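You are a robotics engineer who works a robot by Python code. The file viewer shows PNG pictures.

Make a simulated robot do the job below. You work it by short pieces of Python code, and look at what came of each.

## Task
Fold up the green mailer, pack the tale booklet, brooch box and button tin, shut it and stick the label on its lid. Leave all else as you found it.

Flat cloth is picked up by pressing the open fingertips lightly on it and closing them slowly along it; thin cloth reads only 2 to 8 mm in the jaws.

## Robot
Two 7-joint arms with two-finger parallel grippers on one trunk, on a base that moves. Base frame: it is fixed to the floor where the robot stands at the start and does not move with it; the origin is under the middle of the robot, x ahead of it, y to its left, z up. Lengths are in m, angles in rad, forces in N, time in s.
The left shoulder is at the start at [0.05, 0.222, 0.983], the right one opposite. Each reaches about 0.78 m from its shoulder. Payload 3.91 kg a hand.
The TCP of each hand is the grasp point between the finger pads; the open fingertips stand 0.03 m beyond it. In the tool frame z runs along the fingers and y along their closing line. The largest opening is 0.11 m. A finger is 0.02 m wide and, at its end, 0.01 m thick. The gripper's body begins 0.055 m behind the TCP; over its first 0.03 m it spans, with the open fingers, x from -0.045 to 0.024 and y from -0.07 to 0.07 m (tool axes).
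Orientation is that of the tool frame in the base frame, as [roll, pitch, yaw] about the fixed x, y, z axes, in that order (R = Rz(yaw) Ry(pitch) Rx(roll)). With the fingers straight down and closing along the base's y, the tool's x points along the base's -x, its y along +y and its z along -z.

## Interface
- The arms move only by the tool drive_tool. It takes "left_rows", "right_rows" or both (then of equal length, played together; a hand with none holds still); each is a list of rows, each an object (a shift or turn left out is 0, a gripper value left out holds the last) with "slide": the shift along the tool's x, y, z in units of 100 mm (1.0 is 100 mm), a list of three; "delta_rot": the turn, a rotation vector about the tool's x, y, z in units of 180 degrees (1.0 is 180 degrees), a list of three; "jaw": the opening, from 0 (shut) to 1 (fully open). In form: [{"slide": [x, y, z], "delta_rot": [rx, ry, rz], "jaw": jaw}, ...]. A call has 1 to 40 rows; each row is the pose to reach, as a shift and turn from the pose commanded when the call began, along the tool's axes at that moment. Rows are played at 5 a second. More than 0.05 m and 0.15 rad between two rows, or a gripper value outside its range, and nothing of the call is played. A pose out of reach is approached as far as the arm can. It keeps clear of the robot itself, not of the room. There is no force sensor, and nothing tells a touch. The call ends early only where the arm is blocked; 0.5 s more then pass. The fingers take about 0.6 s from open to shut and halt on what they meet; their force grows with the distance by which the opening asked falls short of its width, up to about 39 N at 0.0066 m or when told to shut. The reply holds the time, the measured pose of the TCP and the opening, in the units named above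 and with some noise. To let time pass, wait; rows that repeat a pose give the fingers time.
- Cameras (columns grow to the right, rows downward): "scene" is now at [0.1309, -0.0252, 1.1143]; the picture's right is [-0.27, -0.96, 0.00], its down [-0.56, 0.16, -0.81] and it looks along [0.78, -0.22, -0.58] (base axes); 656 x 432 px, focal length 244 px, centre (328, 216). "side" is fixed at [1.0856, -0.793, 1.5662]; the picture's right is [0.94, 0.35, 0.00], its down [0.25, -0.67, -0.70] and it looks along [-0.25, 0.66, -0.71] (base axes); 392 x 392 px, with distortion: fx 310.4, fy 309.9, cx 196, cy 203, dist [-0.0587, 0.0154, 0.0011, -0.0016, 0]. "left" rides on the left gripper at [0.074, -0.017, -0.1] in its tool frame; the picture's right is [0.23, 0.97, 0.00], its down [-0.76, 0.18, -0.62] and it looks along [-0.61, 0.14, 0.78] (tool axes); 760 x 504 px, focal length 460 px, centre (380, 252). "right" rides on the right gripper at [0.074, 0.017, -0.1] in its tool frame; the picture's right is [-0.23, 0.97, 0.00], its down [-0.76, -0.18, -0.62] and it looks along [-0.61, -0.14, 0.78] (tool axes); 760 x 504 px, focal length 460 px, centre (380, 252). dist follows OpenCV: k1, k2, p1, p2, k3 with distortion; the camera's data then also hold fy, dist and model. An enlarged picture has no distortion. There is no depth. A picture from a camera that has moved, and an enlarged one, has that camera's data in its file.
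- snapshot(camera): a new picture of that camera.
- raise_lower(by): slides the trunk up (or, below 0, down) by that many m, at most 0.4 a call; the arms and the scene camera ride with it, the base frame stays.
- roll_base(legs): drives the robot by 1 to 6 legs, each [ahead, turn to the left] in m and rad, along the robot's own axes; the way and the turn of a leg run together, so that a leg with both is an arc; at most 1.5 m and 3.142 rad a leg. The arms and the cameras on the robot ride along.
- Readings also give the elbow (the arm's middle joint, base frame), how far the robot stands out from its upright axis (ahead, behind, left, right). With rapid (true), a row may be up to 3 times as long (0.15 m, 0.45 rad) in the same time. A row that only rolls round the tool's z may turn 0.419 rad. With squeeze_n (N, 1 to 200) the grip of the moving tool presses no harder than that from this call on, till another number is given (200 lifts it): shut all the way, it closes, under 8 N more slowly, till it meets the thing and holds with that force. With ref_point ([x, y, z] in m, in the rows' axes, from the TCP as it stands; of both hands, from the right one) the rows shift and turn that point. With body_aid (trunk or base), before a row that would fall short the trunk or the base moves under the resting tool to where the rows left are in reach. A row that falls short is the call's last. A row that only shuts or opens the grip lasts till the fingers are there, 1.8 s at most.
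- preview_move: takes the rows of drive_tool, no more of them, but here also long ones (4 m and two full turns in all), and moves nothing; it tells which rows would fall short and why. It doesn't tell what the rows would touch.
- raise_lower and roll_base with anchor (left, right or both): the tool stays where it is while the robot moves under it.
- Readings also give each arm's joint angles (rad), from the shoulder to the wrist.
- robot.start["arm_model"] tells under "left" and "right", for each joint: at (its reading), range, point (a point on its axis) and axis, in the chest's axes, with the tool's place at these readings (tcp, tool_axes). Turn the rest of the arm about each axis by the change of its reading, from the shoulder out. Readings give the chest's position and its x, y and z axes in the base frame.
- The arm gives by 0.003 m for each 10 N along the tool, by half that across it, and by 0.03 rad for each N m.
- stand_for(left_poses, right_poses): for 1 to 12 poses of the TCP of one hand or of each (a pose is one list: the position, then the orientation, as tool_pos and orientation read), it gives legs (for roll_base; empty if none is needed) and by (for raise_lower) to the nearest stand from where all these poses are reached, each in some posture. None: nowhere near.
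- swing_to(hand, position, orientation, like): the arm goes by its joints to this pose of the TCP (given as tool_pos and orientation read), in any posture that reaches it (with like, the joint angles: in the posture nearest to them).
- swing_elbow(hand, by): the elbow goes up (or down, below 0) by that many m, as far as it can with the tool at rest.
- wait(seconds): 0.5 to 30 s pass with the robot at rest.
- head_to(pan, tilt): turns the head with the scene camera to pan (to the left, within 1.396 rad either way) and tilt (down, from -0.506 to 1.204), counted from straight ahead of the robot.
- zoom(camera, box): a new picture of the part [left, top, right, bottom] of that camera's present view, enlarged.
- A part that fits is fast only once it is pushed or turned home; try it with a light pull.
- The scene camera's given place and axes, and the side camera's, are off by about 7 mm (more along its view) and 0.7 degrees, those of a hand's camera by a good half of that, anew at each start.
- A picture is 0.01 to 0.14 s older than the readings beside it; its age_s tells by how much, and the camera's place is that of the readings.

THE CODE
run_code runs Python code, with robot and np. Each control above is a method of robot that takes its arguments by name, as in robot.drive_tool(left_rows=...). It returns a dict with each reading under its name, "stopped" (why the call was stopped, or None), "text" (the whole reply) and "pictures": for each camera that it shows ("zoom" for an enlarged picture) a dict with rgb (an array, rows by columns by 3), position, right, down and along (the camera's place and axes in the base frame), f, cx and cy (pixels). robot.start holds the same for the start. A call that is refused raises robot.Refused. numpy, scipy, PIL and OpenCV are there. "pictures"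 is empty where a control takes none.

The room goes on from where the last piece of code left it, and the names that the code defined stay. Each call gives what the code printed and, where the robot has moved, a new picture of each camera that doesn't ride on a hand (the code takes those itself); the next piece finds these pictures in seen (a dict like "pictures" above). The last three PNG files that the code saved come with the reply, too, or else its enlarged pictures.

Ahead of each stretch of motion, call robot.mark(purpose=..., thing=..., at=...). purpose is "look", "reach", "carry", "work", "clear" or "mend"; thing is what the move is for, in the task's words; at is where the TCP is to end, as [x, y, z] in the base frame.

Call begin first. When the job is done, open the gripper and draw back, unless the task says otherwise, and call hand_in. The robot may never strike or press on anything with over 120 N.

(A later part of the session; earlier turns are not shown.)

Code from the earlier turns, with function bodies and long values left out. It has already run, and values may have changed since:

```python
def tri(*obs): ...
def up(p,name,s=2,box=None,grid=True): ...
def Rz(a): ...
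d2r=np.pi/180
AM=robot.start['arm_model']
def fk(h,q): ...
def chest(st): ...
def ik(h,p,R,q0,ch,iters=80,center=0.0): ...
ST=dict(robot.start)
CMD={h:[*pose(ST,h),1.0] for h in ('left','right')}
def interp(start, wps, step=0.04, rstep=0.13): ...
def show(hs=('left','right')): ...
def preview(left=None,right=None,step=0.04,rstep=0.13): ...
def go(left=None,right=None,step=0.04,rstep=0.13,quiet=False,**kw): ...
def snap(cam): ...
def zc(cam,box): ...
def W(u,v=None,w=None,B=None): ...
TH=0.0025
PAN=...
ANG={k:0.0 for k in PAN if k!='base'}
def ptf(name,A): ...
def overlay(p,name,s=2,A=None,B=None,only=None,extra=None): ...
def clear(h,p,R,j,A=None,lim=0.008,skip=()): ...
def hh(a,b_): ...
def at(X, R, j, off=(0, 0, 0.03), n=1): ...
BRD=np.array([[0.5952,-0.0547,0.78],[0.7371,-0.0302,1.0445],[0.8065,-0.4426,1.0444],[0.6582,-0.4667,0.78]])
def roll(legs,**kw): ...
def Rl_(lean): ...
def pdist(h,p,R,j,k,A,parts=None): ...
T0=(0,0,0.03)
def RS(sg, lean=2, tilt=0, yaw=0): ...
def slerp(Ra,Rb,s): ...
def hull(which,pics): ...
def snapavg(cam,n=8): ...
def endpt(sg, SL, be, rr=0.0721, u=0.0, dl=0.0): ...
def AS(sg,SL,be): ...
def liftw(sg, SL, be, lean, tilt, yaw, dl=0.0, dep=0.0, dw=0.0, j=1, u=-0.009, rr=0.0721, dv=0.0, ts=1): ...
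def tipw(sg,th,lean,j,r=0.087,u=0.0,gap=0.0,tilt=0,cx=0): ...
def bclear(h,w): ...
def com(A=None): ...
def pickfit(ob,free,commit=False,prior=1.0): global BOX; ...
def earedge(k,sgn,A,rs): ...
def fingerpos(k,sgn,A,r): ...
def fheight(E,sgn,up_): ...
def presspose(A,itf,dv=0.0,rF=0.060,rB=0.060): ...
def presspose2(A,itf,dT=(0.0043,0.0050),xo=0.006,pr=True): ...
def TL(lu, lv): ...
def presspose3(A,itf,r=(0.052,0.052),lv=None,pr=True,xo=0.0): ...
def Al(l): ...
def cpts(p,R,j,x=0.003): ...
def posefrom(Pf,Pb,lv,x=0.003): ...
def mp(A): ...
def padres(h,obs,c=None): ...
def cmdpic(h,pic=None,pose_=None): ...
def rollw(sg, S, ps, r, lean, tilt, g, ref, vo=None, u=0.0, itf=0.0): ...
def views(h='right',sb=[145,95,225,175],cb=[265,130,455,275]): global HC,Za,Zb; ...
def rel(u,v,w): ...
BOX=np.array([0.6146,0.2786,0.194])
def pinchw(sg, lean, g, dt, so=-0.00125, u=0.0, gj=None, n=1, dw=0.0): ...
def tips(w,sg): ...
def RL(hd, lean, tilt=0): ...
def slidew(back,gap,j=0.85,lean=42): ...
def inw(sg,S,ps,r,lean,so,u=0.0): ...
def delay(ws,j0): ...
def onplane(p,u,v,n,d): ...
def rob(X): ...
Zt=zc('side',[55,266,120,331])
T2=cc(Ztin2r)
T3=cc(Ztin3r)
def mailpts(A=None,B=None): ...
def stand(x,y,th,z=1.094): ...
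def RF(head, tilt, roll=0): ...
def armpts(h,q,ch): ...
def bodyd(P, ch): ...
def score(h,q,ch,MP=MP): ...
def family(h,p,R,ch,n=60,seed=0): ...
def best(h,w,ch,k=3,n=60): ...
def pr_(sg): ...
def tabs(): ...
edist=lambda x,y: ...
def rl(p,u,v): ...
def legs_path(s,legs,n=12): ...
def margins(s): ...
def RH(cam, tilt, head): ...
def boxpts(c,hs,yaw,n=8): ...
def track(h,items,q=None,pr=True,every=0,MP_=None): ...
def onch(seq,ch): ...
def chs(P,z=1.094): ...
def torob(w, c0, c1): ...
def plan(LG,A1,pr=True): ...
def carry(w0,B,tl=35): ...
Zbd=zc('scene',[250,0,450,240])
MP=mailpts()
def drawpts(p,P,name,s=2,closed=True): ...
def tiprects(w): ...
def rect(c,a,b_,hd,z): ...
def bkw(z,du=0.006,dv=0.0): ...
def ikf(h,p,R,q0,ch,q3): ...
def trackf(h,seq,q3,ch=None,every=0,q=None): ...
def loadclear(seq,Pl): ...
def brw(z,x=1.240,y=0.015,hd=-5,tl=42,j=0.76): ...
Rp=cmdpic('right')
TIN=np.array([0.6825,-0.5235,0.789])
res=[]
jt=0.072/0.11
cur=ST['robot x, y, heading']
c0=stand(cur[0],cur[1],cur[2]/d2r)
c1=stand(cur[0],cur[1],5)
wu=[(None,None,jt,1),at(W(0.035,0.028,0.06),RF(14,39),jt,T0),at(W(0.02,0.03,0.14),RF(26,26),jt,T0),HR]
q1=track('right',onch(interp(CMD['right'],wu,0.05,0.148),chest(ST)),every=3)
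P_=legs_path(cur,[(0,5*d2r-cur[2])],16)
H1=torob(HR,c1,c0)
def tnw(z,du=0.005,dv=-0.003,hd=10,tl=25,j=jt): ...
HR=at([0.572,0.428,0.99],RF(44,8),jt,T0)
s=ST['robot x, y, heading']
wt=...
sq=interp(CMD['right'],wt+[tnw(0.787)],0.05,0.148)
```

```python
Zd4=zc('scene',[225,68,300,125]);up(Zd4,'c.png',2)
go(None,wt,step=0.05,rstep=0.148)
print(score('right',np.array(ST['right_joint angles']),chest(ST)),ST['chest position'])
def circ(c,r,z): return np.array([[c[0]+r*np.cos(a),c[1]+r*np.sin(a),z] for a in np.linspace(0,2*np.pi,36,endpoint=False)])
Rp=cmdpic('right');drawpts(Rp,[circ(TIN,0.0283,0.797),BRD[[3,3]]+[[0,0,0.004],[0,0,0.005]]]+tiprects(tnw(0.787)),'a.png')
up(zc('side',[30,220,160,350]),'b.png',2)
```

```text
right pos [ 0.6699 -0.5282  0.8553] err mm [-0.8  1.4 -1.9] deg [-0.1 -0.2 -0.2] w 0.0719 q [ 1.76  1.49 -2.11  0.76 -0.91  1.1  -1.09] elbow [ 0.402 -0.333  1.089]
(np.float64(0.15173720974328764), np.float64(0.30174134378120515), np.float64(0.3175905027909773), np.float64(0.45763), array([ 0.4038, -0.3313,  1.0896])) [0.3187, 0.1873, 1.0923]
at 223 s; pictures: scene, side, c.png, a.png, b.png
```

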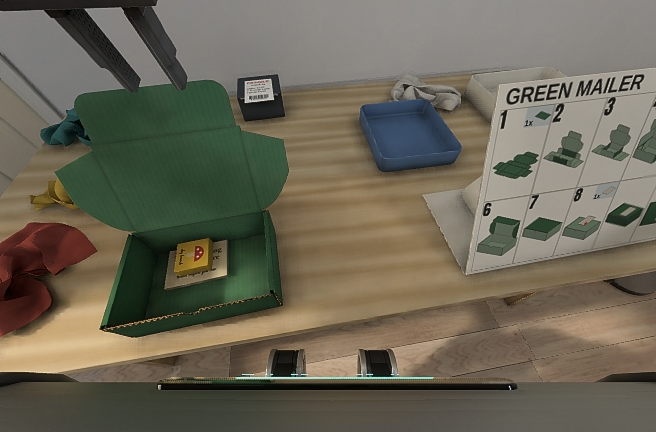

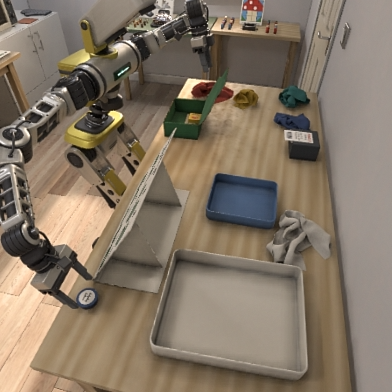

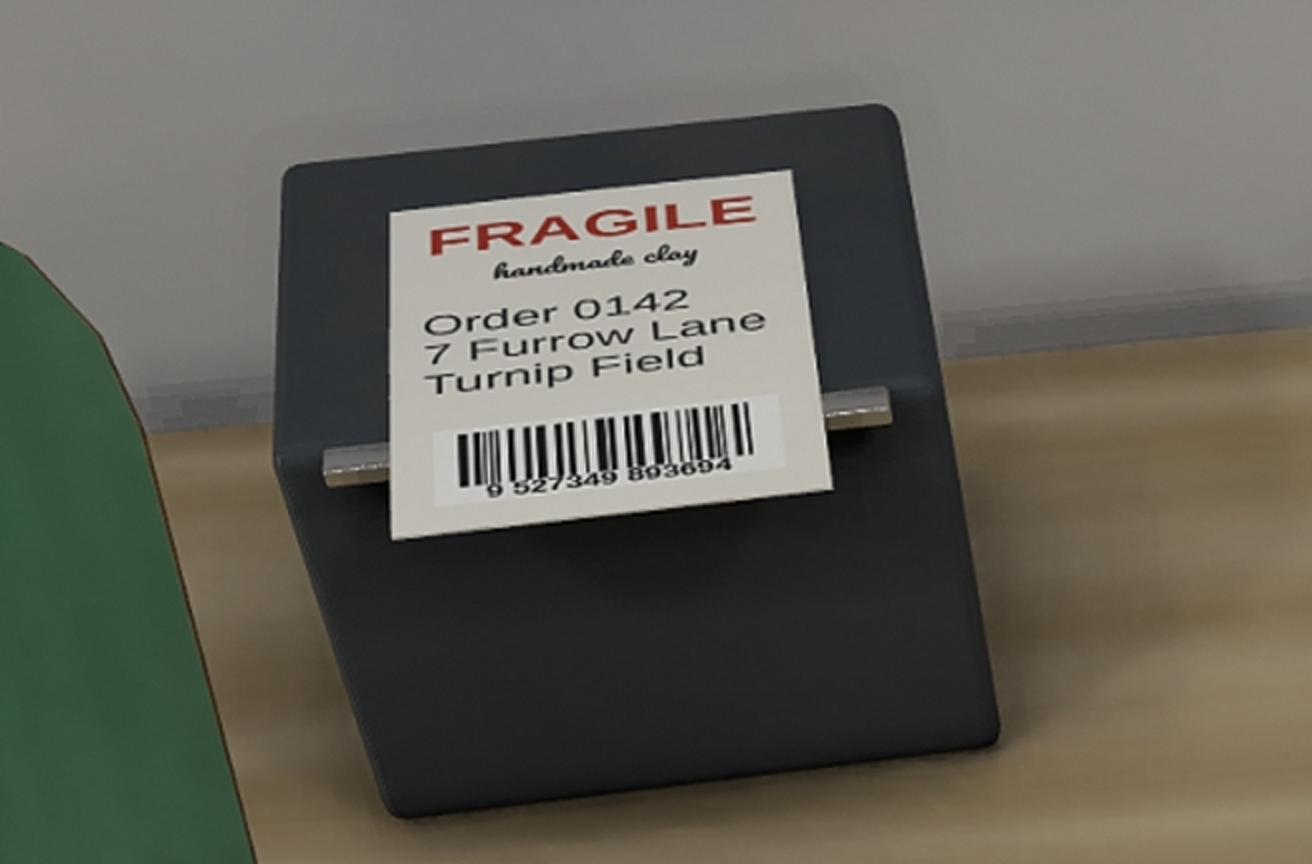

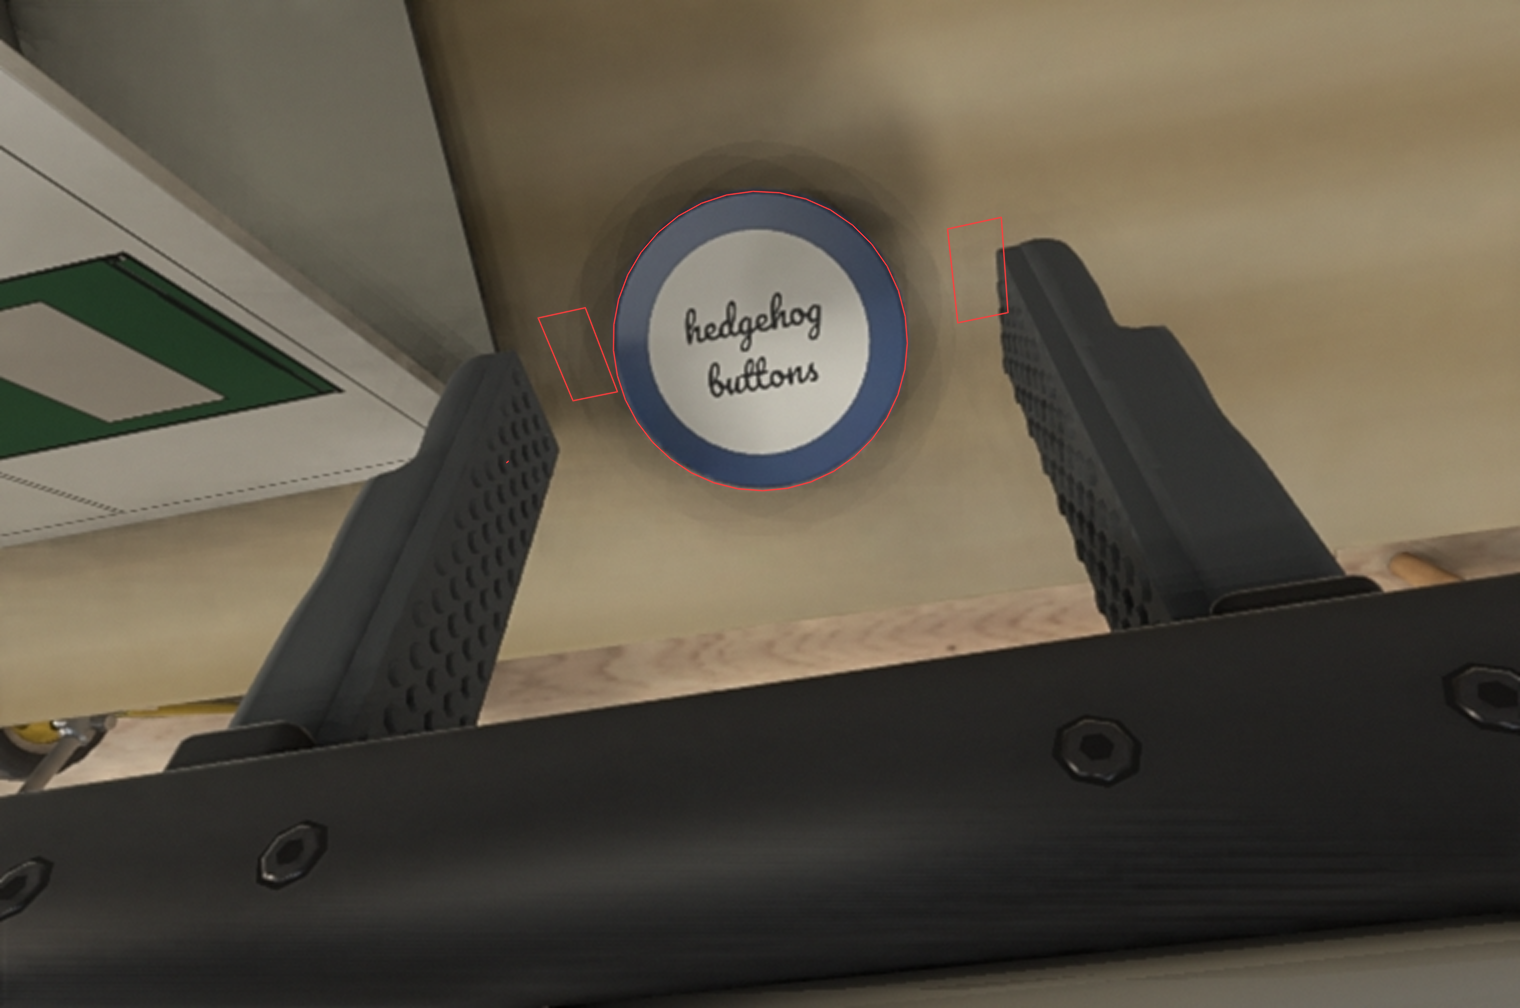

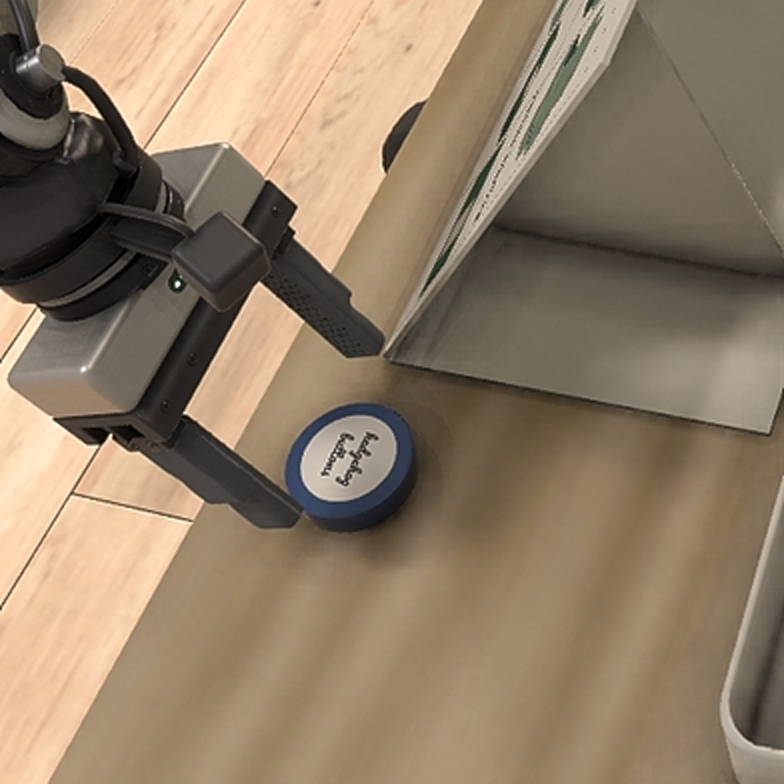

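```python
wg=tnw(0.7872,0.004,-0.0015)
go(None,[tnw(0.805,0.003,-0.002),wg],quiet=True)
go(None,[(None,None,0.0,1)],squeeze_n=15)
Rp=cmdpic('right');drawpts(Rp,[circ(TIN,0.0283,0.797)],'a.png',1)
up(zc('side',[45,255,125,335]),'b.png',2)
```

```text
right pos [ 0.6749 -0.5256  0.8139] err mm [ 0.7  0.9 -0.5] deg [-0.2 -0.3 -0.1] w 0.0555 q [ 1.55  1.42 -2.14  0.69 -0.66  1.   -1.2 ] elbow [ 0.423 -0.328  1.082]
at 225 s; pictures: scene, side, a.png, b.png
```

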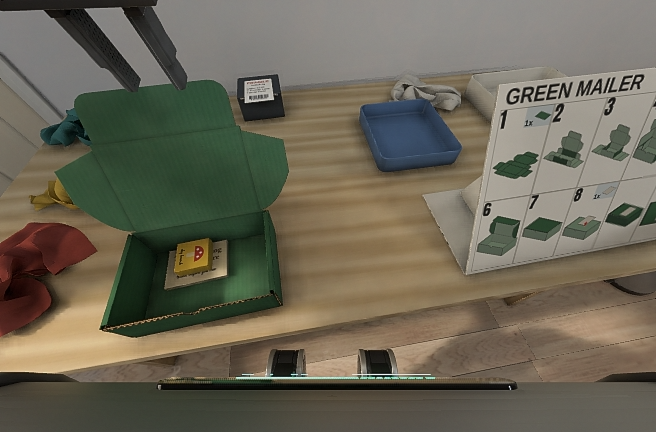

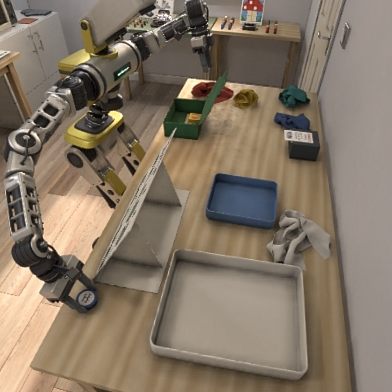

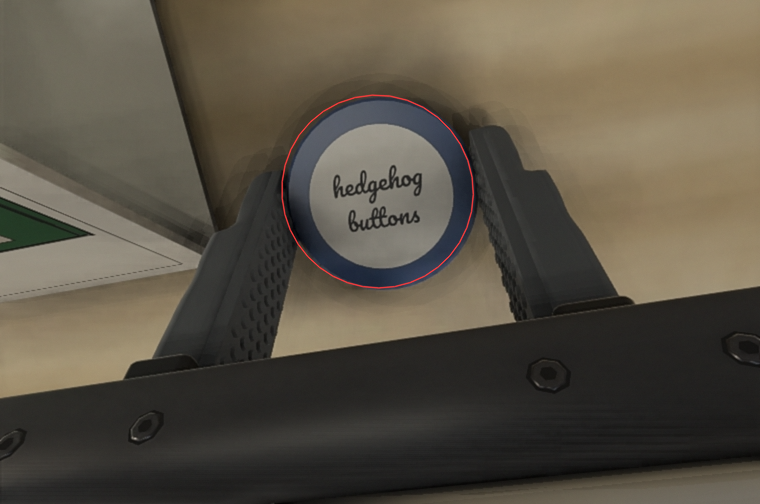

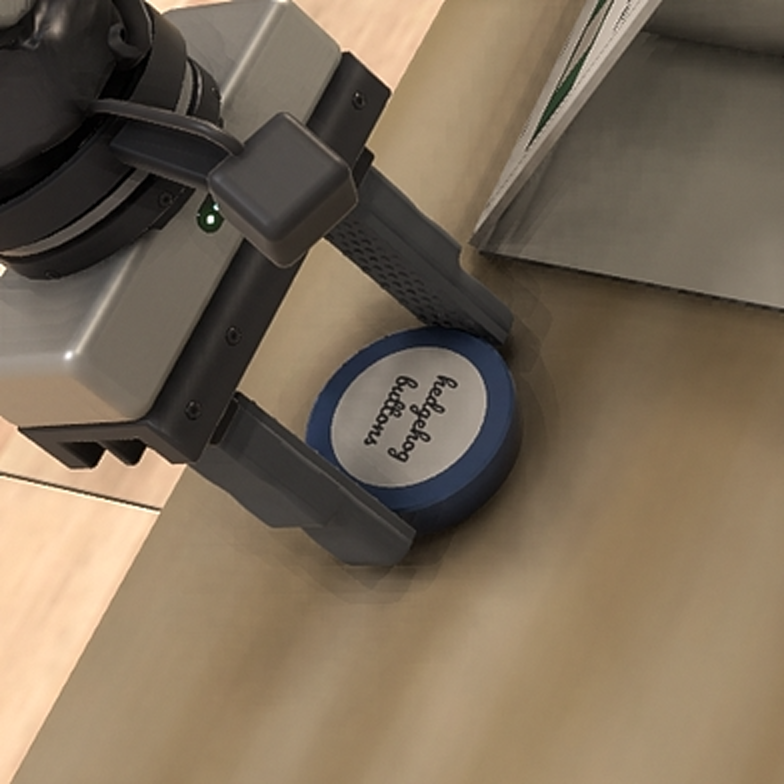

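```python
BOX0=BOX.copy()
def Bs(s,dv=0.0,dy=0.0,B=None):
    B=(BOX0 if B is None else B).copy();B[:2]+=Rz(B[2])[:2,:2]@[s,dv];B[2]+=dy*d2r;return B
def LA_(lam,phi): return {**ANG,'lid':180-lam-ANG['B'],'DL':phi,'DR':phi}
def flapw(sg,lam,phi,B,psi=10,cin=True,al=0.101,dep=0.036,j=0.0,back=0.0,dz=0.0):
    k='DL' if sg>0 else 'DR';Rk,t=ptf(k,LA_(lam,phi));Rw=Rz(B[2])@Rk
    ea=Rw[:,0];ed=sg*Rw[:,1];z=-(np.cos(psi*d2r)*ea+np.sin(psi*d2r)*ed);x=(-np.sin(psi*d2r)*ea+np.cos(psi*d2r)*ed)*(-1 if cin else 1)
    R=np.c_[x,np.cross(z,x),z];X=W(Rk@[0.145+al,sg*(0.1055+dep),-TH/2]+t,B=B)
    return at(X-z*back+[0,0,dz],R,j,T0)
def closeplan(slide,dv=0,dy=0,lam1=36):
    o=[]
    for f in np.linspace(0,1,14):
        o.append((118.4-48*f**1.5,94*min(1,f*1.08),Bs(slide*f**1.5,dv*f**1.5,dy*f**1.5)))
    for lam in np.linspace(70.4,lam1,6)[1:]: o.append((lam,94,Bs(slide,dv,dy)))
    return o
def start_q(h,w,ch,qs):
    o=[]
    for q0 in qs:
        q,e=ik(h,w[0],w[1],np.array(q0,float),ch,iters=150)
        if e<5e-4: o.append(q)
    return o
def simclose(st,slide,dv=0,dy=0,lam1=36,psi=10,cinL=False):
    ch=stand(*st);pl=closeplan(slide,dv,dy,lam1);print('stand',st,'slide',slide,dv,dy,'->',pl[-1][2].round(3))
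    for h,sg,cin,q0 in (('left',1,cinL,[1.7,0.6,-1.5,1.2,1.6,-1.7,-0.1]),('right',-1,True,[2.0,0.4,-2.0,1.2,-1.3,1.5,0.2])):
        sq=[flapw(sg,l,p,B,psi,cin)[:3] for l,p,B in pl];q=start_q(h,sq[0],ch,[q0])
        if not q: print(h,'no start');continue
        print('  start',q[0].round(2));track(h,onch(sq,ch),q[0],MP_=mailpts(LA_(lam1,94),pl[-1][2]))
for st,sl in (((0.316,0.188,15),0.19),((0.27,0.19,14),0.16),((0.211,0.32,11),0.10)): simclose(st,sl)
```

```text
stand (0.316, 0.188, 15) slide 0.19 0 0 -> [0.78  0.433 0.195]
  start [ 1.7   0.69 -1.67  1.13  2.03 -1.98 -1.08]
left 19 rows: ik -0.0002 arm-board 0.498 arm-mailer 0.068 body 0.138 lim 0.03 hand-mailer -0.010 hand-things 0.068 dq -0.30 
    q [ 1.48  1.13 -1.97  2.32 -0.   -1.11  1.77] elbow [0.376 0.705 1.074]
  start [ 1.73  0.25 -1.72  1.16 -0.88  1.67 -0.55]
right 19 rows: ik -0.0001 arm-board 0.043 arm-mailer 0.068 body 0.086 lim 0.03 hand-mailer -0.010 hand-things 0.248 dq -0.27 
    q [ 2.17 -0.37 -2.44  1.95 -2.24  1.26  2.75] elbow [0.617 0.163 1.234]
stand (0.27, 0.19, 14) slide 0.16 0 0 -> [0.75  0.427 0.195]
  start [ 1.74  0.51 -1.83  0.8   2.1  -1.98 -1.24]
left 19 rows: ik -0.0002 arm-board 0.500 arm-mailer 0.068 body 0.144 lim 0.03 hand-mailer -0.010 hand-things 0.073 dq -0.29 
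    q [ 1.69  1.04 -2.19  2.29  0.02 -1.13  1.91] elbow [0.365 0.699 1.102]
  start [ 1.7   0.11 -1.73  0.81 -0.91  1.79 -0.74]
right 19 rows: ik -0.0002 arm-board 0.076 arm-mailer 0.068 body 0.100 lim 0.06 hand-mailer -0.010 hand-things 0.250 dq -0.27 
    q [ 2.15 -0.34 -2.46  1.93 -2.29  1.23  2.73] elbow [0.578 0.152 1.233]
stand (0.211, 0.32, 11) slide 0.1 0 0 -> [0.692 0.416 0.195]
  start [ 1.66  0.24 -1.65  0.64  2.05 -1.98 -1.05]
left 19 rows: ik -0.0001 arm-board 0.506 arm-mailer 0.068 body 0.090 lim 0.03 hand-mailer -0.010 hand-things 0.086 dq -0.24 
    q [ 1.75  0.46 -2.24  2.31  0.26 -1.59  2.26] elbow [0.462 0.715 1.131]
  start [ 1.7   0.22 -1.79  0.62 -0.97  1.94 -1.08]
right 19 rows: ik -0.0001 arm-board 0.149 arm-mailer 0.068 body 0.090 lim 0.06 hand-mailer -0.010 hand-things 0.247 dq -0.27 
    q [ 1.92  0.3  -2.41  2.31 -2.79  1.52  2.47] elbow [0.587 0.091 1.18 ]
at 225 s; pictures: none, as the robot has not moved
```

```python
for k,v in PAN.items(): print(k,v[:3],np.round(v[3],4).tolist() if len(v[3])<14 else len(v[3]),v[4:] )
print(AM['left']['range'],AM['right']['range'])
show(); print(CMD)
print({k:v for k,v in ST.items() if k not in('pictures','text')})
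```

```text
base (None, None, None) [[-0.075, -0.1157], [-0.075, 0.1157], [0.075, 0.1157], [0.075, -0.1157]] ()
F ('base', (-0.075, 0), (0, 1, 0)) [[-0.075, -0.113], [-0.145, -0.113], [-0.145, -0.011], [-0.1345, 0.0], [-0.145, 0.011], [-0.145, 0.113], [-0.075, 0.113]] ()
B ('base', (0.075, 0), (0, -1, 0)) [[0.075, -0.113], [0.145, -0.113], [0.145, 0.113], [0.075, 0.113]] ()
lid ('B', (0.145, 0), (0, -1, 0)) [[0.145, -0.1055], [0.2905, -0.1055], [0.2905, 0.1055], [0.145, 0.1055]] ()
tuck ('lid', (0.2905, 0), (0, -1, 0)) [[0.2905, -0.1], [0.334, -0.1], [0.346, -0.0967], [0.353, -0.0885], [0.3552, -0.077], [0.3552, 0.077], [0.353, 0.0885], [0.346, 0.0967], [0.334, 0.1], [0.2905, 0.1]] ()
eFL ('F', (0, 0.113), (1, 0, 0)) [[-0.0777, 0.113], [-0.0777, 0.1796], [-0.0814, 0.1825], [-0.128, 0.1825], [-0.1405, 0.1575], [-0.143, 0.113]] ()
eBL ('B', (0, 0.113), (1, 0, 0)) [[0.0777, 0.113], [0.0777, 0.1796], [0.0814, 0.1825], [0.128, 0.1825], [0.1405, 0.1575], [0.143, 0.113]] ()
SL ('base', (0, 0.1157), (1, 0, 0)) [[-0.0753, 0.1157], [-0.0753, 0.1875], [0.0753, 0.1875], [0.0753, 0.1157]] ()
brL ('SL', (0, 0.1875), (1, 0, 0)) [[-0.0713, 0.1875], [-0.0713, 0.1935], [0.0713, 0.1935], [0.0713, 0.1875]] ()
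IL ('brL', (0, 0.1935), (1, 0, 0)) [[-0.0713, 0.1935], [-0.0683, 0.2626], [-0.053, 0.2626], [-0.0517, 0.2657], [-0.026, 0.2657], [-0.025, 0.2626], [0.025, 0.2626], [0.026, 0.2657], [0.0517, 0.2657], [0.053, 0.2626], [0.0683, 0.2626], [0.0713, 0.1935]] ()
DL ('lid', (0, 0.1055), (1, 0, 0)) [[0.1483, 0.1055], [0.1504, 0.1154], [0.1554, 0.1257], [0.1645, 0.1364], [0.1754, 0.146], [0.1905, 0.1562], [0.209, 0.1665], [0.2625, 0.1667], [0.2835, 0.1055]] ()
eFR ('F', (0, -0.113), (-1, 0, 0)) [[-0.0777, -0.113], [-0.0777, -0.1796], [-0.0814, -0.1825], [-0.128, -0.1825], [-0.1405, -0.1575], [-0.143, -0.113]] ()
eBR ('B', (0, -0.113), (-1, 0, 0)) [[0.0777, -0.113], [0.0777, -0.1796], [0.0814, -0.1825], [0.128, -0.1825], [0.1405, -0.1575], [0.143, -0.113]] ()
SR ('base', (0, -0.1157), (-1, 0, 0)) [[-0.0753, -0.1157], [-0.0753, -0.1875], [0.0753, -0.1875], [0.0753, -0.1157]] ()
brR ('SR', (0, -0.1875), (-1, 0, 0)) [[-0.0713, -0.1875], [-0.0713, -0.1935], [0.0713, -0.1935], [0.0713, -0.1875]] ()
IR ('brR', (0, -0.1935), (-1, 0, 0)) [[-0.0713, -0.1935], [-0.0683, -0.2626], [-0.053, -0.2626], [-0.0517, -0.2657], [-0.026, -0.2657], [-0.025, -0.2626], [0.025, -0.2626], [0.026, -0.2657], [0.0517, -0.2657], [0.053, -0.2626], [0.0683, -0.2626], [0.0713, -0.1935]] ()
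DR ('lid', (0, -0.1055), (-1, 0, 0)) [[0.1483, -0.1055], [0.1504, -0.1154], [0.1554, -0.1257], [0.1645, -0.1364], [0.1754, -0.146], [0.1905, -0.1562], [0.209, -0.1665], [0.2625, -0.1667], [0.2835, -0.1055]] ()
[[-1.15192, 2.96706], [-0.40143, 2.56563], [-2.56563, 2.56563], [0.03491, 2.51327], [-2.86234, 2.86234], [-2.00713, 2.00713], [-3.00197, 3.00197]] [[-1.15192, 2.96706], [-0.40143, 2.56563], [-2.56563, 2.56563], [0.03491, 2.51327], [-2.86234, 2.86234], [-2.00713, 2.00713], [-3.00197, 3.00197]]
left pos [0.6933 0.3716 1.0982] err mm [ 0.4 -0.2  0. ] deg [0.  0.1 0.1] w 0.0402 q [ 2.    0.88 -1.36  2.06  1.82 -1.83  1.29] elbow [0.558 0.622 1.182]
right pos [ 0.6749 -0.5256  0.8139] err mm [ 0.7  0.9 -0.5] deg [-0.2 -0.3 -0.1] w 0.0555 q [ 1.55  1.42 -2.14  0.69 -0.66  1.   -1.2 ] elbow [ 0.423 -0.328  1.082]
{'left': [array([0.6929, 0.3718, 1.0982]), array([[-0.9639, -0.0629,  0.2586],
       [-0.0601,  0.998 ,  0.0185],
       [-0.2592,  0.0022, -0.9658]]), 0.36363636363636365], 'right': [array([ 0.6742, -0.5265,  0.8144]), array([[ 0.8925,  0.1736,  0.4162],
       [ 0.1574, -0.9848,  0.0734],
       [ 0.4226, -0.    , -0.9063]]), 0.0]}
{'stopped': None, 'clock': 225.3, 'left_tool_pos': [0.6933, 0.3716, 1.0982], 'left_orientation': [3.139, 0.261, -3.078], 'left_grip_width': 0.0402, 'left_joint angles': [2.002, 0.878, -1.365, 2.058, 1.824, -1.833, 1.292], 'left_elbow': [0.5576, 0.6224, 1.1816], 'right_tool_pos': [0.6749, -0.5256, 0.8139], 'right_orientation': [3.136, -0.441, 0.175], 'right_grip_width': 0.0555, 'right_joint angles': [1.548, 1.417, -2.14, 0.688, -0.658, 1.002, -1.204], 'right_elbow': [0.4227, -0.3277, 1.0822], "right joints allow a turn about the tool's z of": [4.189, -1.745], 'trunk travel left (down, up)': [-0.336, 0.147], 'robot x, y, heading': [0.3157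, 0.1879, -0.013], 'stands out': [0.409, 0.293, 0.502, 0.777], 'chest position': [0.3187, 0.1873, 1.0923], 'chest axes': [[0.9999, -0.0116, 0.0], [0.0116, 0.9999, 0.0], [0.0, 0.0, 1.0]], 'head pan, tilt': [0.002, 0.949]}
at 225 s; pictures: none, as the robot has not moved
```

```python
Sc=snap('scene');Sd=snap('side');Lc=snap('left')
up(Sc,'a.png',2);up(Sd,'b.png',3);overlay(Lc,'c.png',1.5 if False else 2)
```

```text
at 225 s; pictures: a.png, b.png, c.png
```

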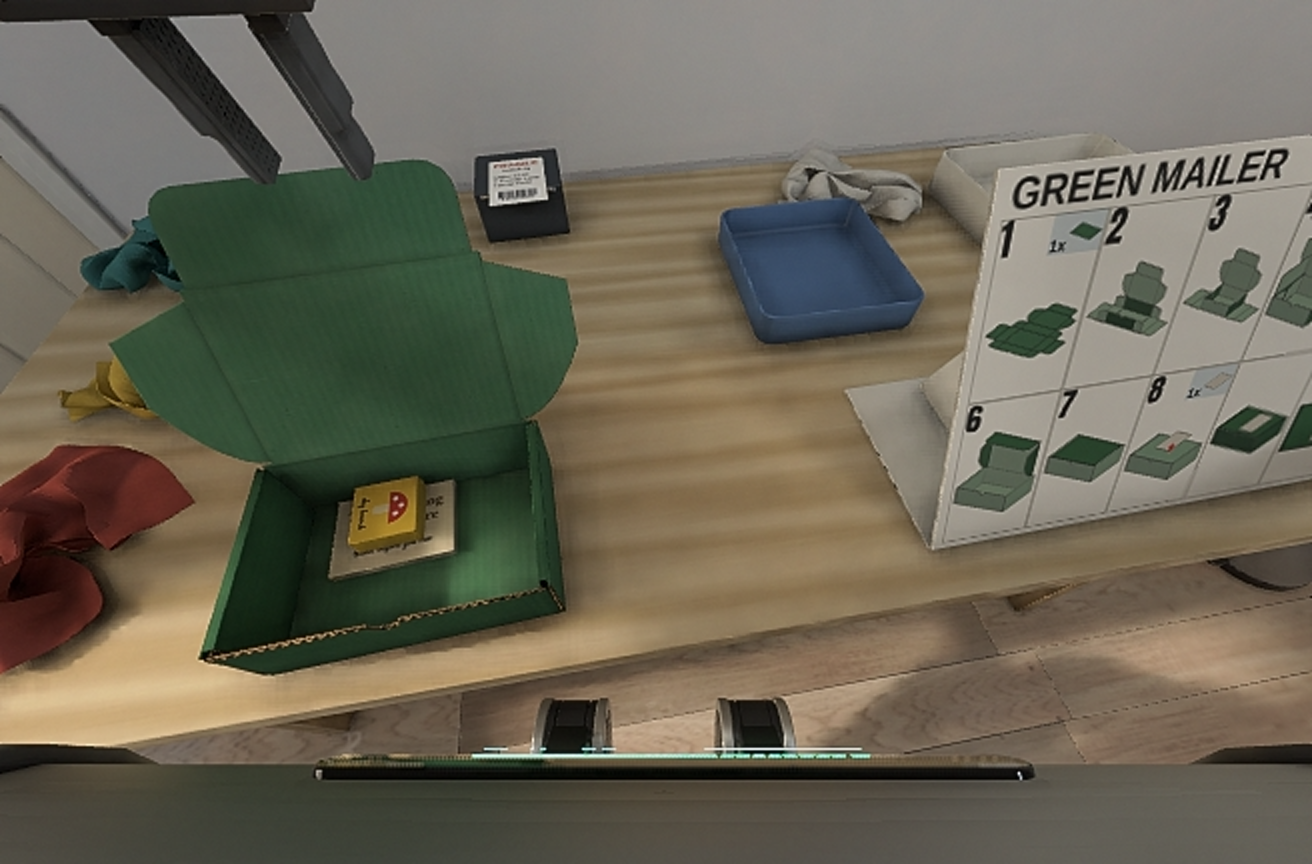

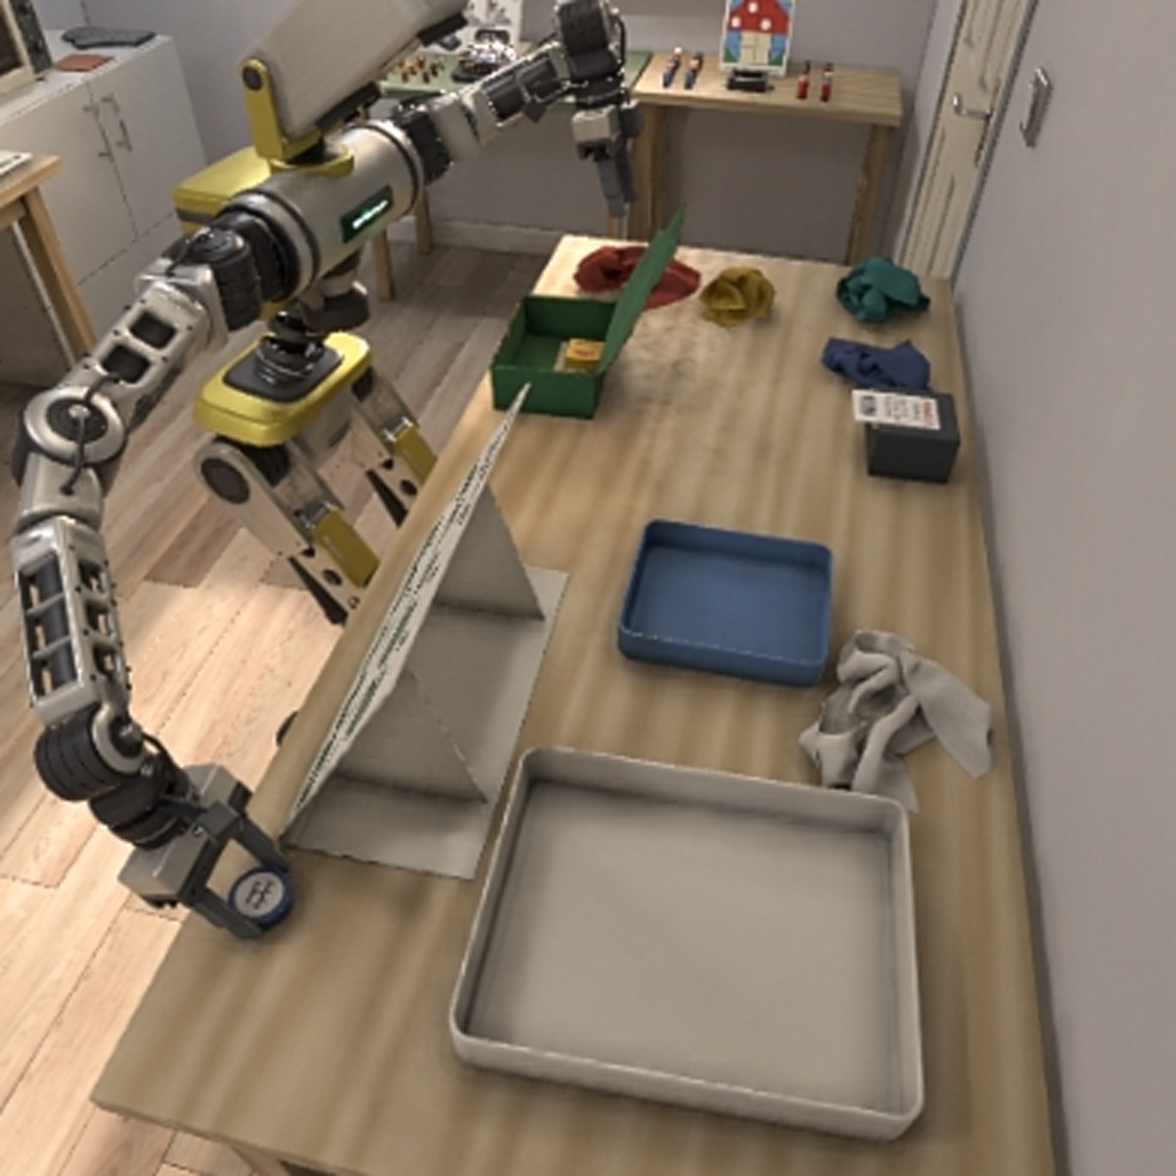

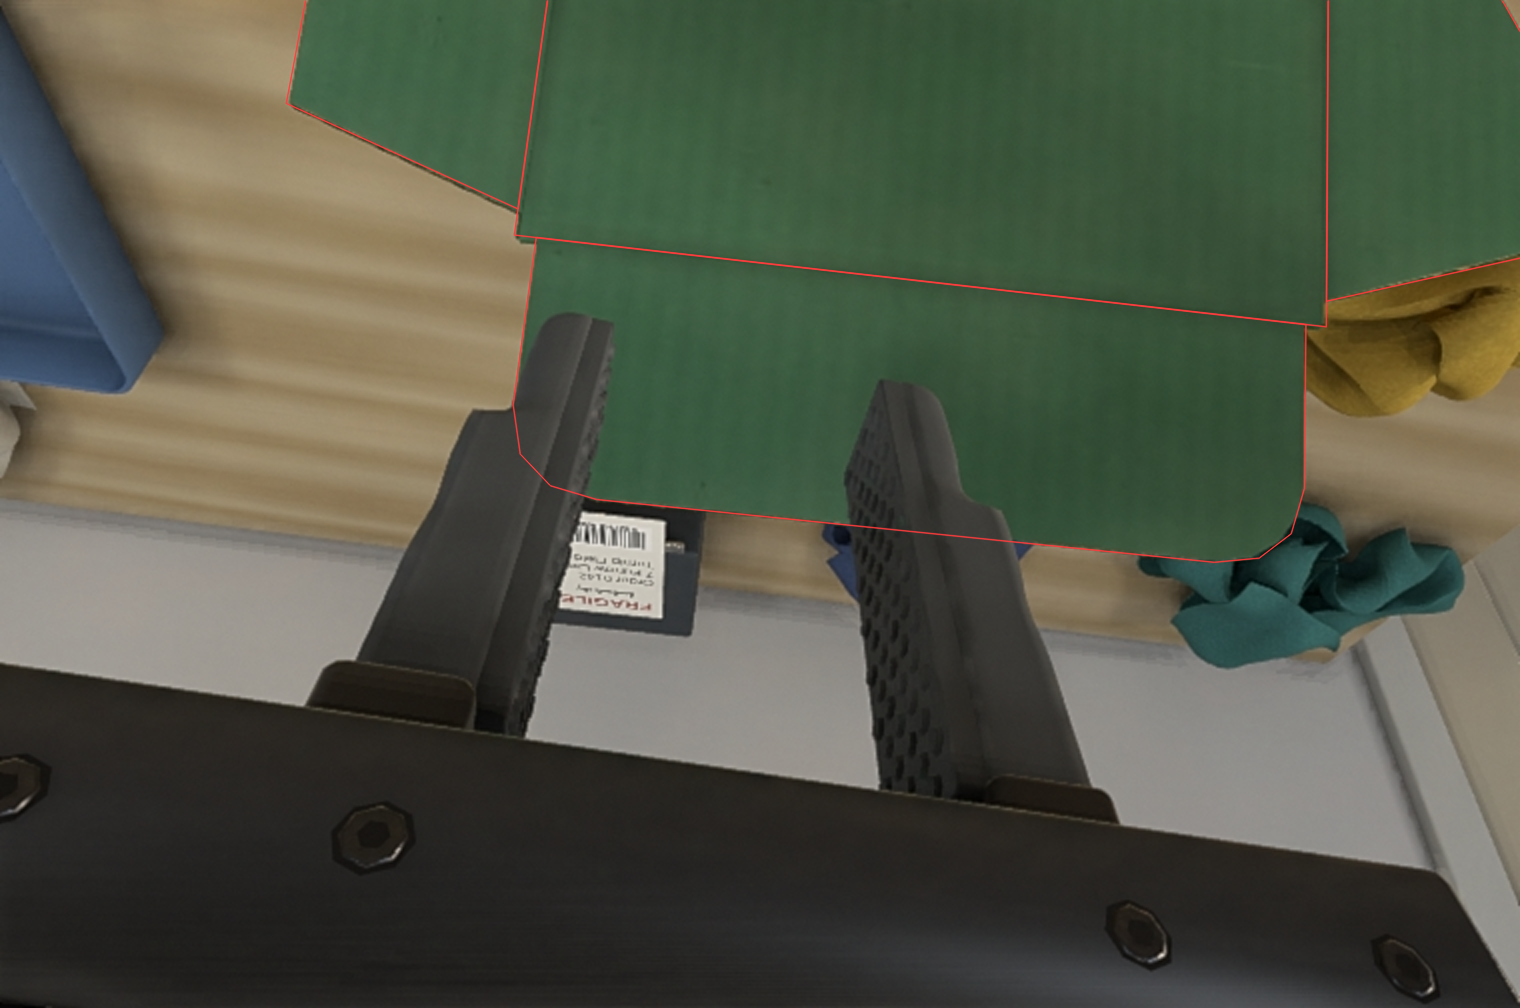

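```python
hd=BOX[2]/d2r
def tinp(w,du=0.003,dv=-0.058,tl=20,h_=hd+90,j=0.0): return at(W(du,dv+0.004,w),RF(h_,tl),j,T0)
P1=[tnw(0.80,0.004,-0.003,j=0),tnw(0.835,0.0,-0.005,j=0),at((0.665,-0.48,0.89),RF(8,22),0,T0),at((0.668,-0.32,0.955),RF(2,16),0,T0),at((0.655,-0.11,0.985),RF(0,10),0,T0),at((0.645,0.06,0.985),RF(30,8),0,T0),at((0.628,0.21,0.96),RF(72,14),0,T0),tinp(0.125,dv=-0.072,tl=19),tinp(0.085)]
print(CMD['right'][0]+CMD['right'][1]@np.array(T0), P1[0][0]+P1[0][1]@np.array(T0))
S=interp(CMD['right'],P1,0.045,0.14);S=[(s[0],s[1],0.5) for s in S];print(len(S))
track('right',onch(S,chest(ST)),every=2);trackf('right',S,-2.1,every=0)
print([bclear('right',s)[0] for s in S])
print('hh',min(hh(tuple(CMD['left']),s) for s in S))
for w in (0.085,0.05,0.02,0.008,0.006):
    s=tinp(w);print(w,clear('right',s[0],s[1],0.62,lim=0.012))
preview(right=P1+[tinp(0.008)],step=0.045,rstep=0.14)
```

```text
[ 0.6867 -0.5243  0.7872] [ 0.687  -0.5258  0.8   ]
28
    1 [ 1.77  1.49 -2.11  0.75 -0.91  1.13 -1.09] elbow [ 0.41 -0.33  1.09] [-0.     0.155  0.365  0.317  0.458  0.727  0.028 -0.187]
    3 [ 2.02  1.72 -1.91  1.21 -1.43  1.34 -0.67] elbow [ 0.34 -0.33  1.08] [-0.     0.173  0.365  0.319  0.652  0.682  0.043 -0.193]
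    5 [ 2.03  1.79 -1.8   1.6  -1.57  1.48 -0.29] elbow [ 0.32 -0.33  1.07] [-0.     0.169  0.365  0.317  0.529  0.605  0.045 -0.185]
    7 [ 2.05  1.75 -1.73  1.86 -1.58  1.62  0.07] elbow [ 0.33 -0.33  1.07] [-0.     0.164  0.365  0.314  0.388  0.531  0.046 -0.176]
    9 [ 2.07  1.67 -1.71  2.09 -1.53  1.68  0.39] elbow [ 0.36 -0.33  1.09] [-0.     0.159  0.365  0.266  0.328  0.452  0.044 -0.165]
    11 [ 2.08  1.48 -1.7   2.23 -1.43  1.7   0.74] elbow [ 0.4  -0.33  1.11] [-0.     0.156  0.365  0.206  0.281  0.376  0.042 -0.174]
    13 [ 2.08  1.24 -1.68  2.3  -1.33  1.64  0.93] elbow [ 0.47 -0.31  1.15] [-0.     0.152  0.365  0.156  0.213  0.301  0.042 -0.121]
    15 [ 2.06  0.95 -1.65  2.29 -1.27  1.54  0.93] elbow [ 0.53 -0.27  1.18] [-0.     0.151  0.329  0.129  0.219  0.229  0.038 -0.147]
    17 [ 2.02  0.73 -1.61  2.25 -1.27  1.46  0.86] elbow [ 0.58 -0.22  1.19] [-0.     0.152  0.291  0.11   0.263  0.182  0.089 -0.07 ]
    19 [ 1.97  0.59 -1.59  2.22 -1.31  1.38  0.73] elbow [ 0.6  -0.19  1.19] [-0.     0.144  0.265  0.104  0.297  0.157  0.119 -0.072]
    21 [ 1.92  0.44 -1.57  2.15 -1.35  1.33  0.57] elbow [ 0.63 -0.15  1.19] [-0.     0.131  0.241  0.103  0.361  0.111  0.157 -0.082]
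    23 [ 1.84  0.29 -1.58  2.06 -1.4   1.26  0.38] elbow [ 0.65 -0.1   1.17] [-0.     0.103  0.209  0.105  0.458  0.079  0.202 -0.097]
    25 [ 1.75  0.11 -1.6   1.91 -1.44  1.2   0.15] elbow [ 0.66 -0.05  1.15] [-0.     0.069  0.165  0.111  0.513  0.064  0.245 -0.125]
    27 [ 1.64 -0.02 -1.68  1.79 -1.54  1.1   0.02] elbow [ 0.66 -0.01  1.11] [-0.     0.04   0.122  0.125  0.383  0.037  0.266 -0.089]
right 28 rows: ik -0.0002 arm-board 0.040 arm-mailer 0.122 body 0.103 lim 0.20 hand-mailer 0.037 hand-things 0.021 dq -0.33 
    q [ 1.64 -0.02 -1.68  1.79 -1.54  1.1   0.02] elbow [ 0.663 -0.014  1.109]
q3 -2.1 ik -0.0002 board 0.134 mailer 0.122 body 0.084 lim 0.20 [ 2.16 -0.2  -2.1   1.79 -0.9   0.56 -0.24] [0.61 0.04 1.24]
[0.021, 0.028, 0.026, 0.043, 0.044, 0.045, 0.046, 0.046, 0.045, 0.044, 0.043, 0.042, 0.041, 0.042, 0.035, 0.038, 0.071, 0.089, 0.105, 0.119, 0.136, 0.157, 0.179, 0.202, 0.223, 0.245, 0.268, 0.266]
hh (2.1, 'wrist')
0.085 []
0.05 []
0.02 []
0.008 [('base', 'tip+', 4.7), ('base', 'tip-', 4.7), ('SR', 'rail', 10.5), ('SR', 'block', 8.9), ('brR', 'rail', 7.5), ('brR', 'block', 8.9), ('IR', 'rail', 7.5), ('IR', 'block', 10.9)]
0.006 [('base', 'tip+', 2.8), ('base', 'tip-', 2.8), ('eFR', 'rail', 10.8), ('eBR', 'rail', 10.8), ('SR', 'rail', 9.2), ('SR', 'block', 7.0), ('brR', 'rail', 5.5), ('brR', 'block', 7.0), ('IR', 'rail', 5.5), ('IR', 'block', 9.0)]
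30 rows: every row is in reach
at 225 s; pictures: scene, side
```

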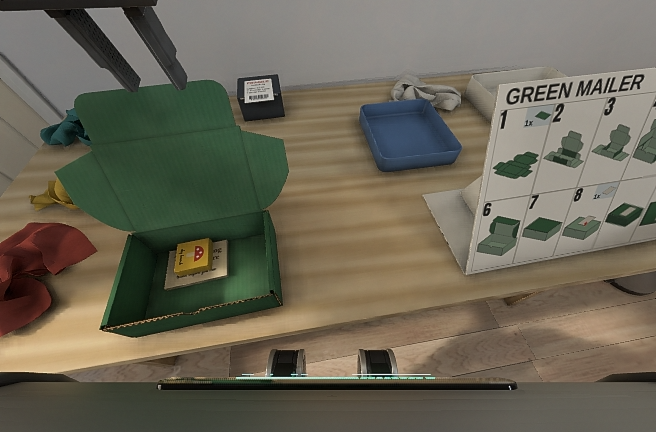

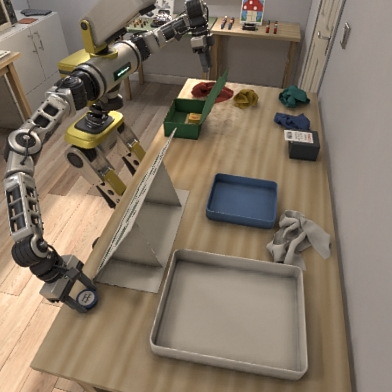

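```python
def wristd(h,w,ch):
    sh=armpts(h,np.zeros(7)+[0,0.5,0,1,0,0,0],ch)[1];return np.linalg.norm(w[0]-w[1][:,2]*LW-sh)
q_=np.array(ST['right_joint angles']);x_,R_,P_,A_=fk('right',q_);print(P_.round(3),x_.round(3));LW=float((x_-P_[5])@R_[:,2]);print('LW',LW)
def famscan(h,w,ch,q0,q3s):
    lim=np.array(AM[h]['range']);o=[];q=np.array(q0,float)
    for q3 in q3s:
        q1,e=ikf(h,w[0],w[1],q,ch,q3)
        if e<5e-4:
            q=q1;mg=np.minimum(q-lim[:,0],lim[:,1]-q);sc=score(h,q,ch,MP);o.append((q3,mg.min(),int(mg.argmin())+1,sc[0],sc[2],q.copy()))
    return o
for th in (-0.7,8,15,25):
  for z in (1.094,1.17,1.23):
    ch=stand(0.316,0.188,th,z);s=''
    for h,sg,cin,q0 in (('left',1,False,[1.7,0.6,-1.5,1.2,1.6,-1.7,-0.1]),('right',-1,True,[2.0,0.4,-2.0,1.2,-1.3,1.5,0.2])):
        w=flapw(sg,118,0,BOX0,10,cin);o=famscan(h,w,ch,q0,np.arange(-1.0,-2.5,-0.1))
        b_=max(o,key=lambda a:a[1]) if o else None
        s+=' | %s d %.3f '%(h,wristd(h,w,ch))+('q3 %.1f mg %.2f J%d %s'%(b_[0],b_[1],b_[2],b_[5].round(2)) if b_ else 'none')
    print(th,z,s)
```

```text
[[ 0.05  -0.158  0.   ]
 [ 0.05  -0.222  0.   ]
 [ 0.064 -0.31  -0.   ]
 [ 0.112 -0.514 -0.012]
 [ 0.16  -0.591 -0.036]
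 [ 0.285 -0.725 -0.106]
 [ 0.308 -0.72  -0.156]] [ 0.364 -0.71  -0.279]
LW 0.19000000000000014
-0.7 1.094  | left d 0.461 q3 -2.3 mg 0.21 J6 [ 2.18  1.12 -2.3   1.47  2.22 -1.79 -1.06] | right d 0.571 q3 -1.6 mg 0.14 J2 [ 1.66 -0.26 -1.6   0.6  -1.02  1.87 -0.79]
-0.7 1.17  | left d 0.461 q3 -2.2 mg 0.35 J6 [ 1.93  1.14 -2.2   1.47  2.13 -1.65 -1.1 ] | right d 0.571 q3 -1.6 mg 0.14 J2 [ 1.5  -0.26 -1.6   0.6  -1.15  1.78 -0.83]
-0.7 1.23  | left d 0.470 q3 -2.1 mg 0.46 J6 [ 1.71  1.12 -2.1   1.42  2.07 -1.55 -1.14] | right d 0.578 q3 -1.6 mg 0.09 J2 [ 1.38 -0.32 -1.6   0.49 -1.26  1.72 -0.92]
8 1.094  | left d 0.489 q3 -2.3 mg 0.26 J6 [ 2.08  0.82 -2.3   1.31  2.34 -1.74 -1.17] | right d 0.538 q3 -2.0 mg 0.39 J6 [ 1.86 -0.   -2.    0.96 -0.61  1.62 -0.75]
8 1.17  | left d 0.489 q3 -2.2 mg 0.37 J3 [ 1.87  0.85 -2.2   1.31  2.23 -1.63 -1.17] | right d 0.538 q3 -1.9 mg 0.42 J2 [ 1.66  0.02 -1.9   0.96 -0.83  1.56 -0.74]
8 1.23  | left d 0.498 q3 -2.1 mg 0.45 J6 [ 1.67  0.84 -2.1   1.25  2.14 -1.56 -1.2 ] | right d 0.545 q3 -1.7 mg 0.42 J2 [ 1.43  0.02 -1.7   0.89 -1.12  1.59 -0.73]
15 1.094  | left d 0.515 q3 -2.3 mg 0.26 J6 [ 2.01  0.59 -2.3   1.14  2.42 -1.75 -1.25] | right d 0.510 q3 -2.1 mg 0.47 J3 [ 1.94  0.18 -2.1   1.17 -0.55  1.51 -0.71]
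15 1.17  | left d 0.515 q3 -2.2 mg 0.36 J6 [ 1.82  0.62 -2.2   1.14  2.29 -1.64 -1.25] | right d 0.510 q3 -2.0 mg 0.56 J6 [ 1.73  0.21 -2.    1.17 -0.76  1.44 -0.69]
15 1.23  | left d 0.522 q3 -2.1 mg 0.42 J6 [ 1.64  0.61 -2.1   1.08  2.19 -1.59 -1.26] | right d 0.518 q3 -1.9 mg 0.58 J6 [ 1.55  0.21 -1.9   1.11 -0.94  1.43 -0.69]
25 1.094  | left d 0.553 q3 -2.3 mg 0.18 J6 [ 1.91  0.25 -2.3   0.82  2.5  -1.83 -1.39] | right d 0.471 q3 -2.0 mg 0.52 J6 [ 1.93  0.5  -2.    1.42 -0.71  1.48 -0.55]
25 1.17  | left d 0.553 q3 -2.2 mg 0.28 J6 [ 1.74  0.28 -2.2   0.82  2.36 -1.73 -1.37] | right d 0.471 q3 -1.9 mg 0.59 J6 [ 1.7   0.53 -1.9   1.42 -0.9   1.42 -0.54]
25 1.23  | left d 0.560 q3 -2.2 mg 0.35 J6 [ 1.61  0.24 -2.2   0.74  2.32 -1.65 -1.42] | right d 0.479 q3 -1.9 mg 0.66 J6 [ 1.57  0.5  -1.9   1.37 -0.98  1.35 -0.58]
at 225 s; pictures: none, as the robot has not moved
```

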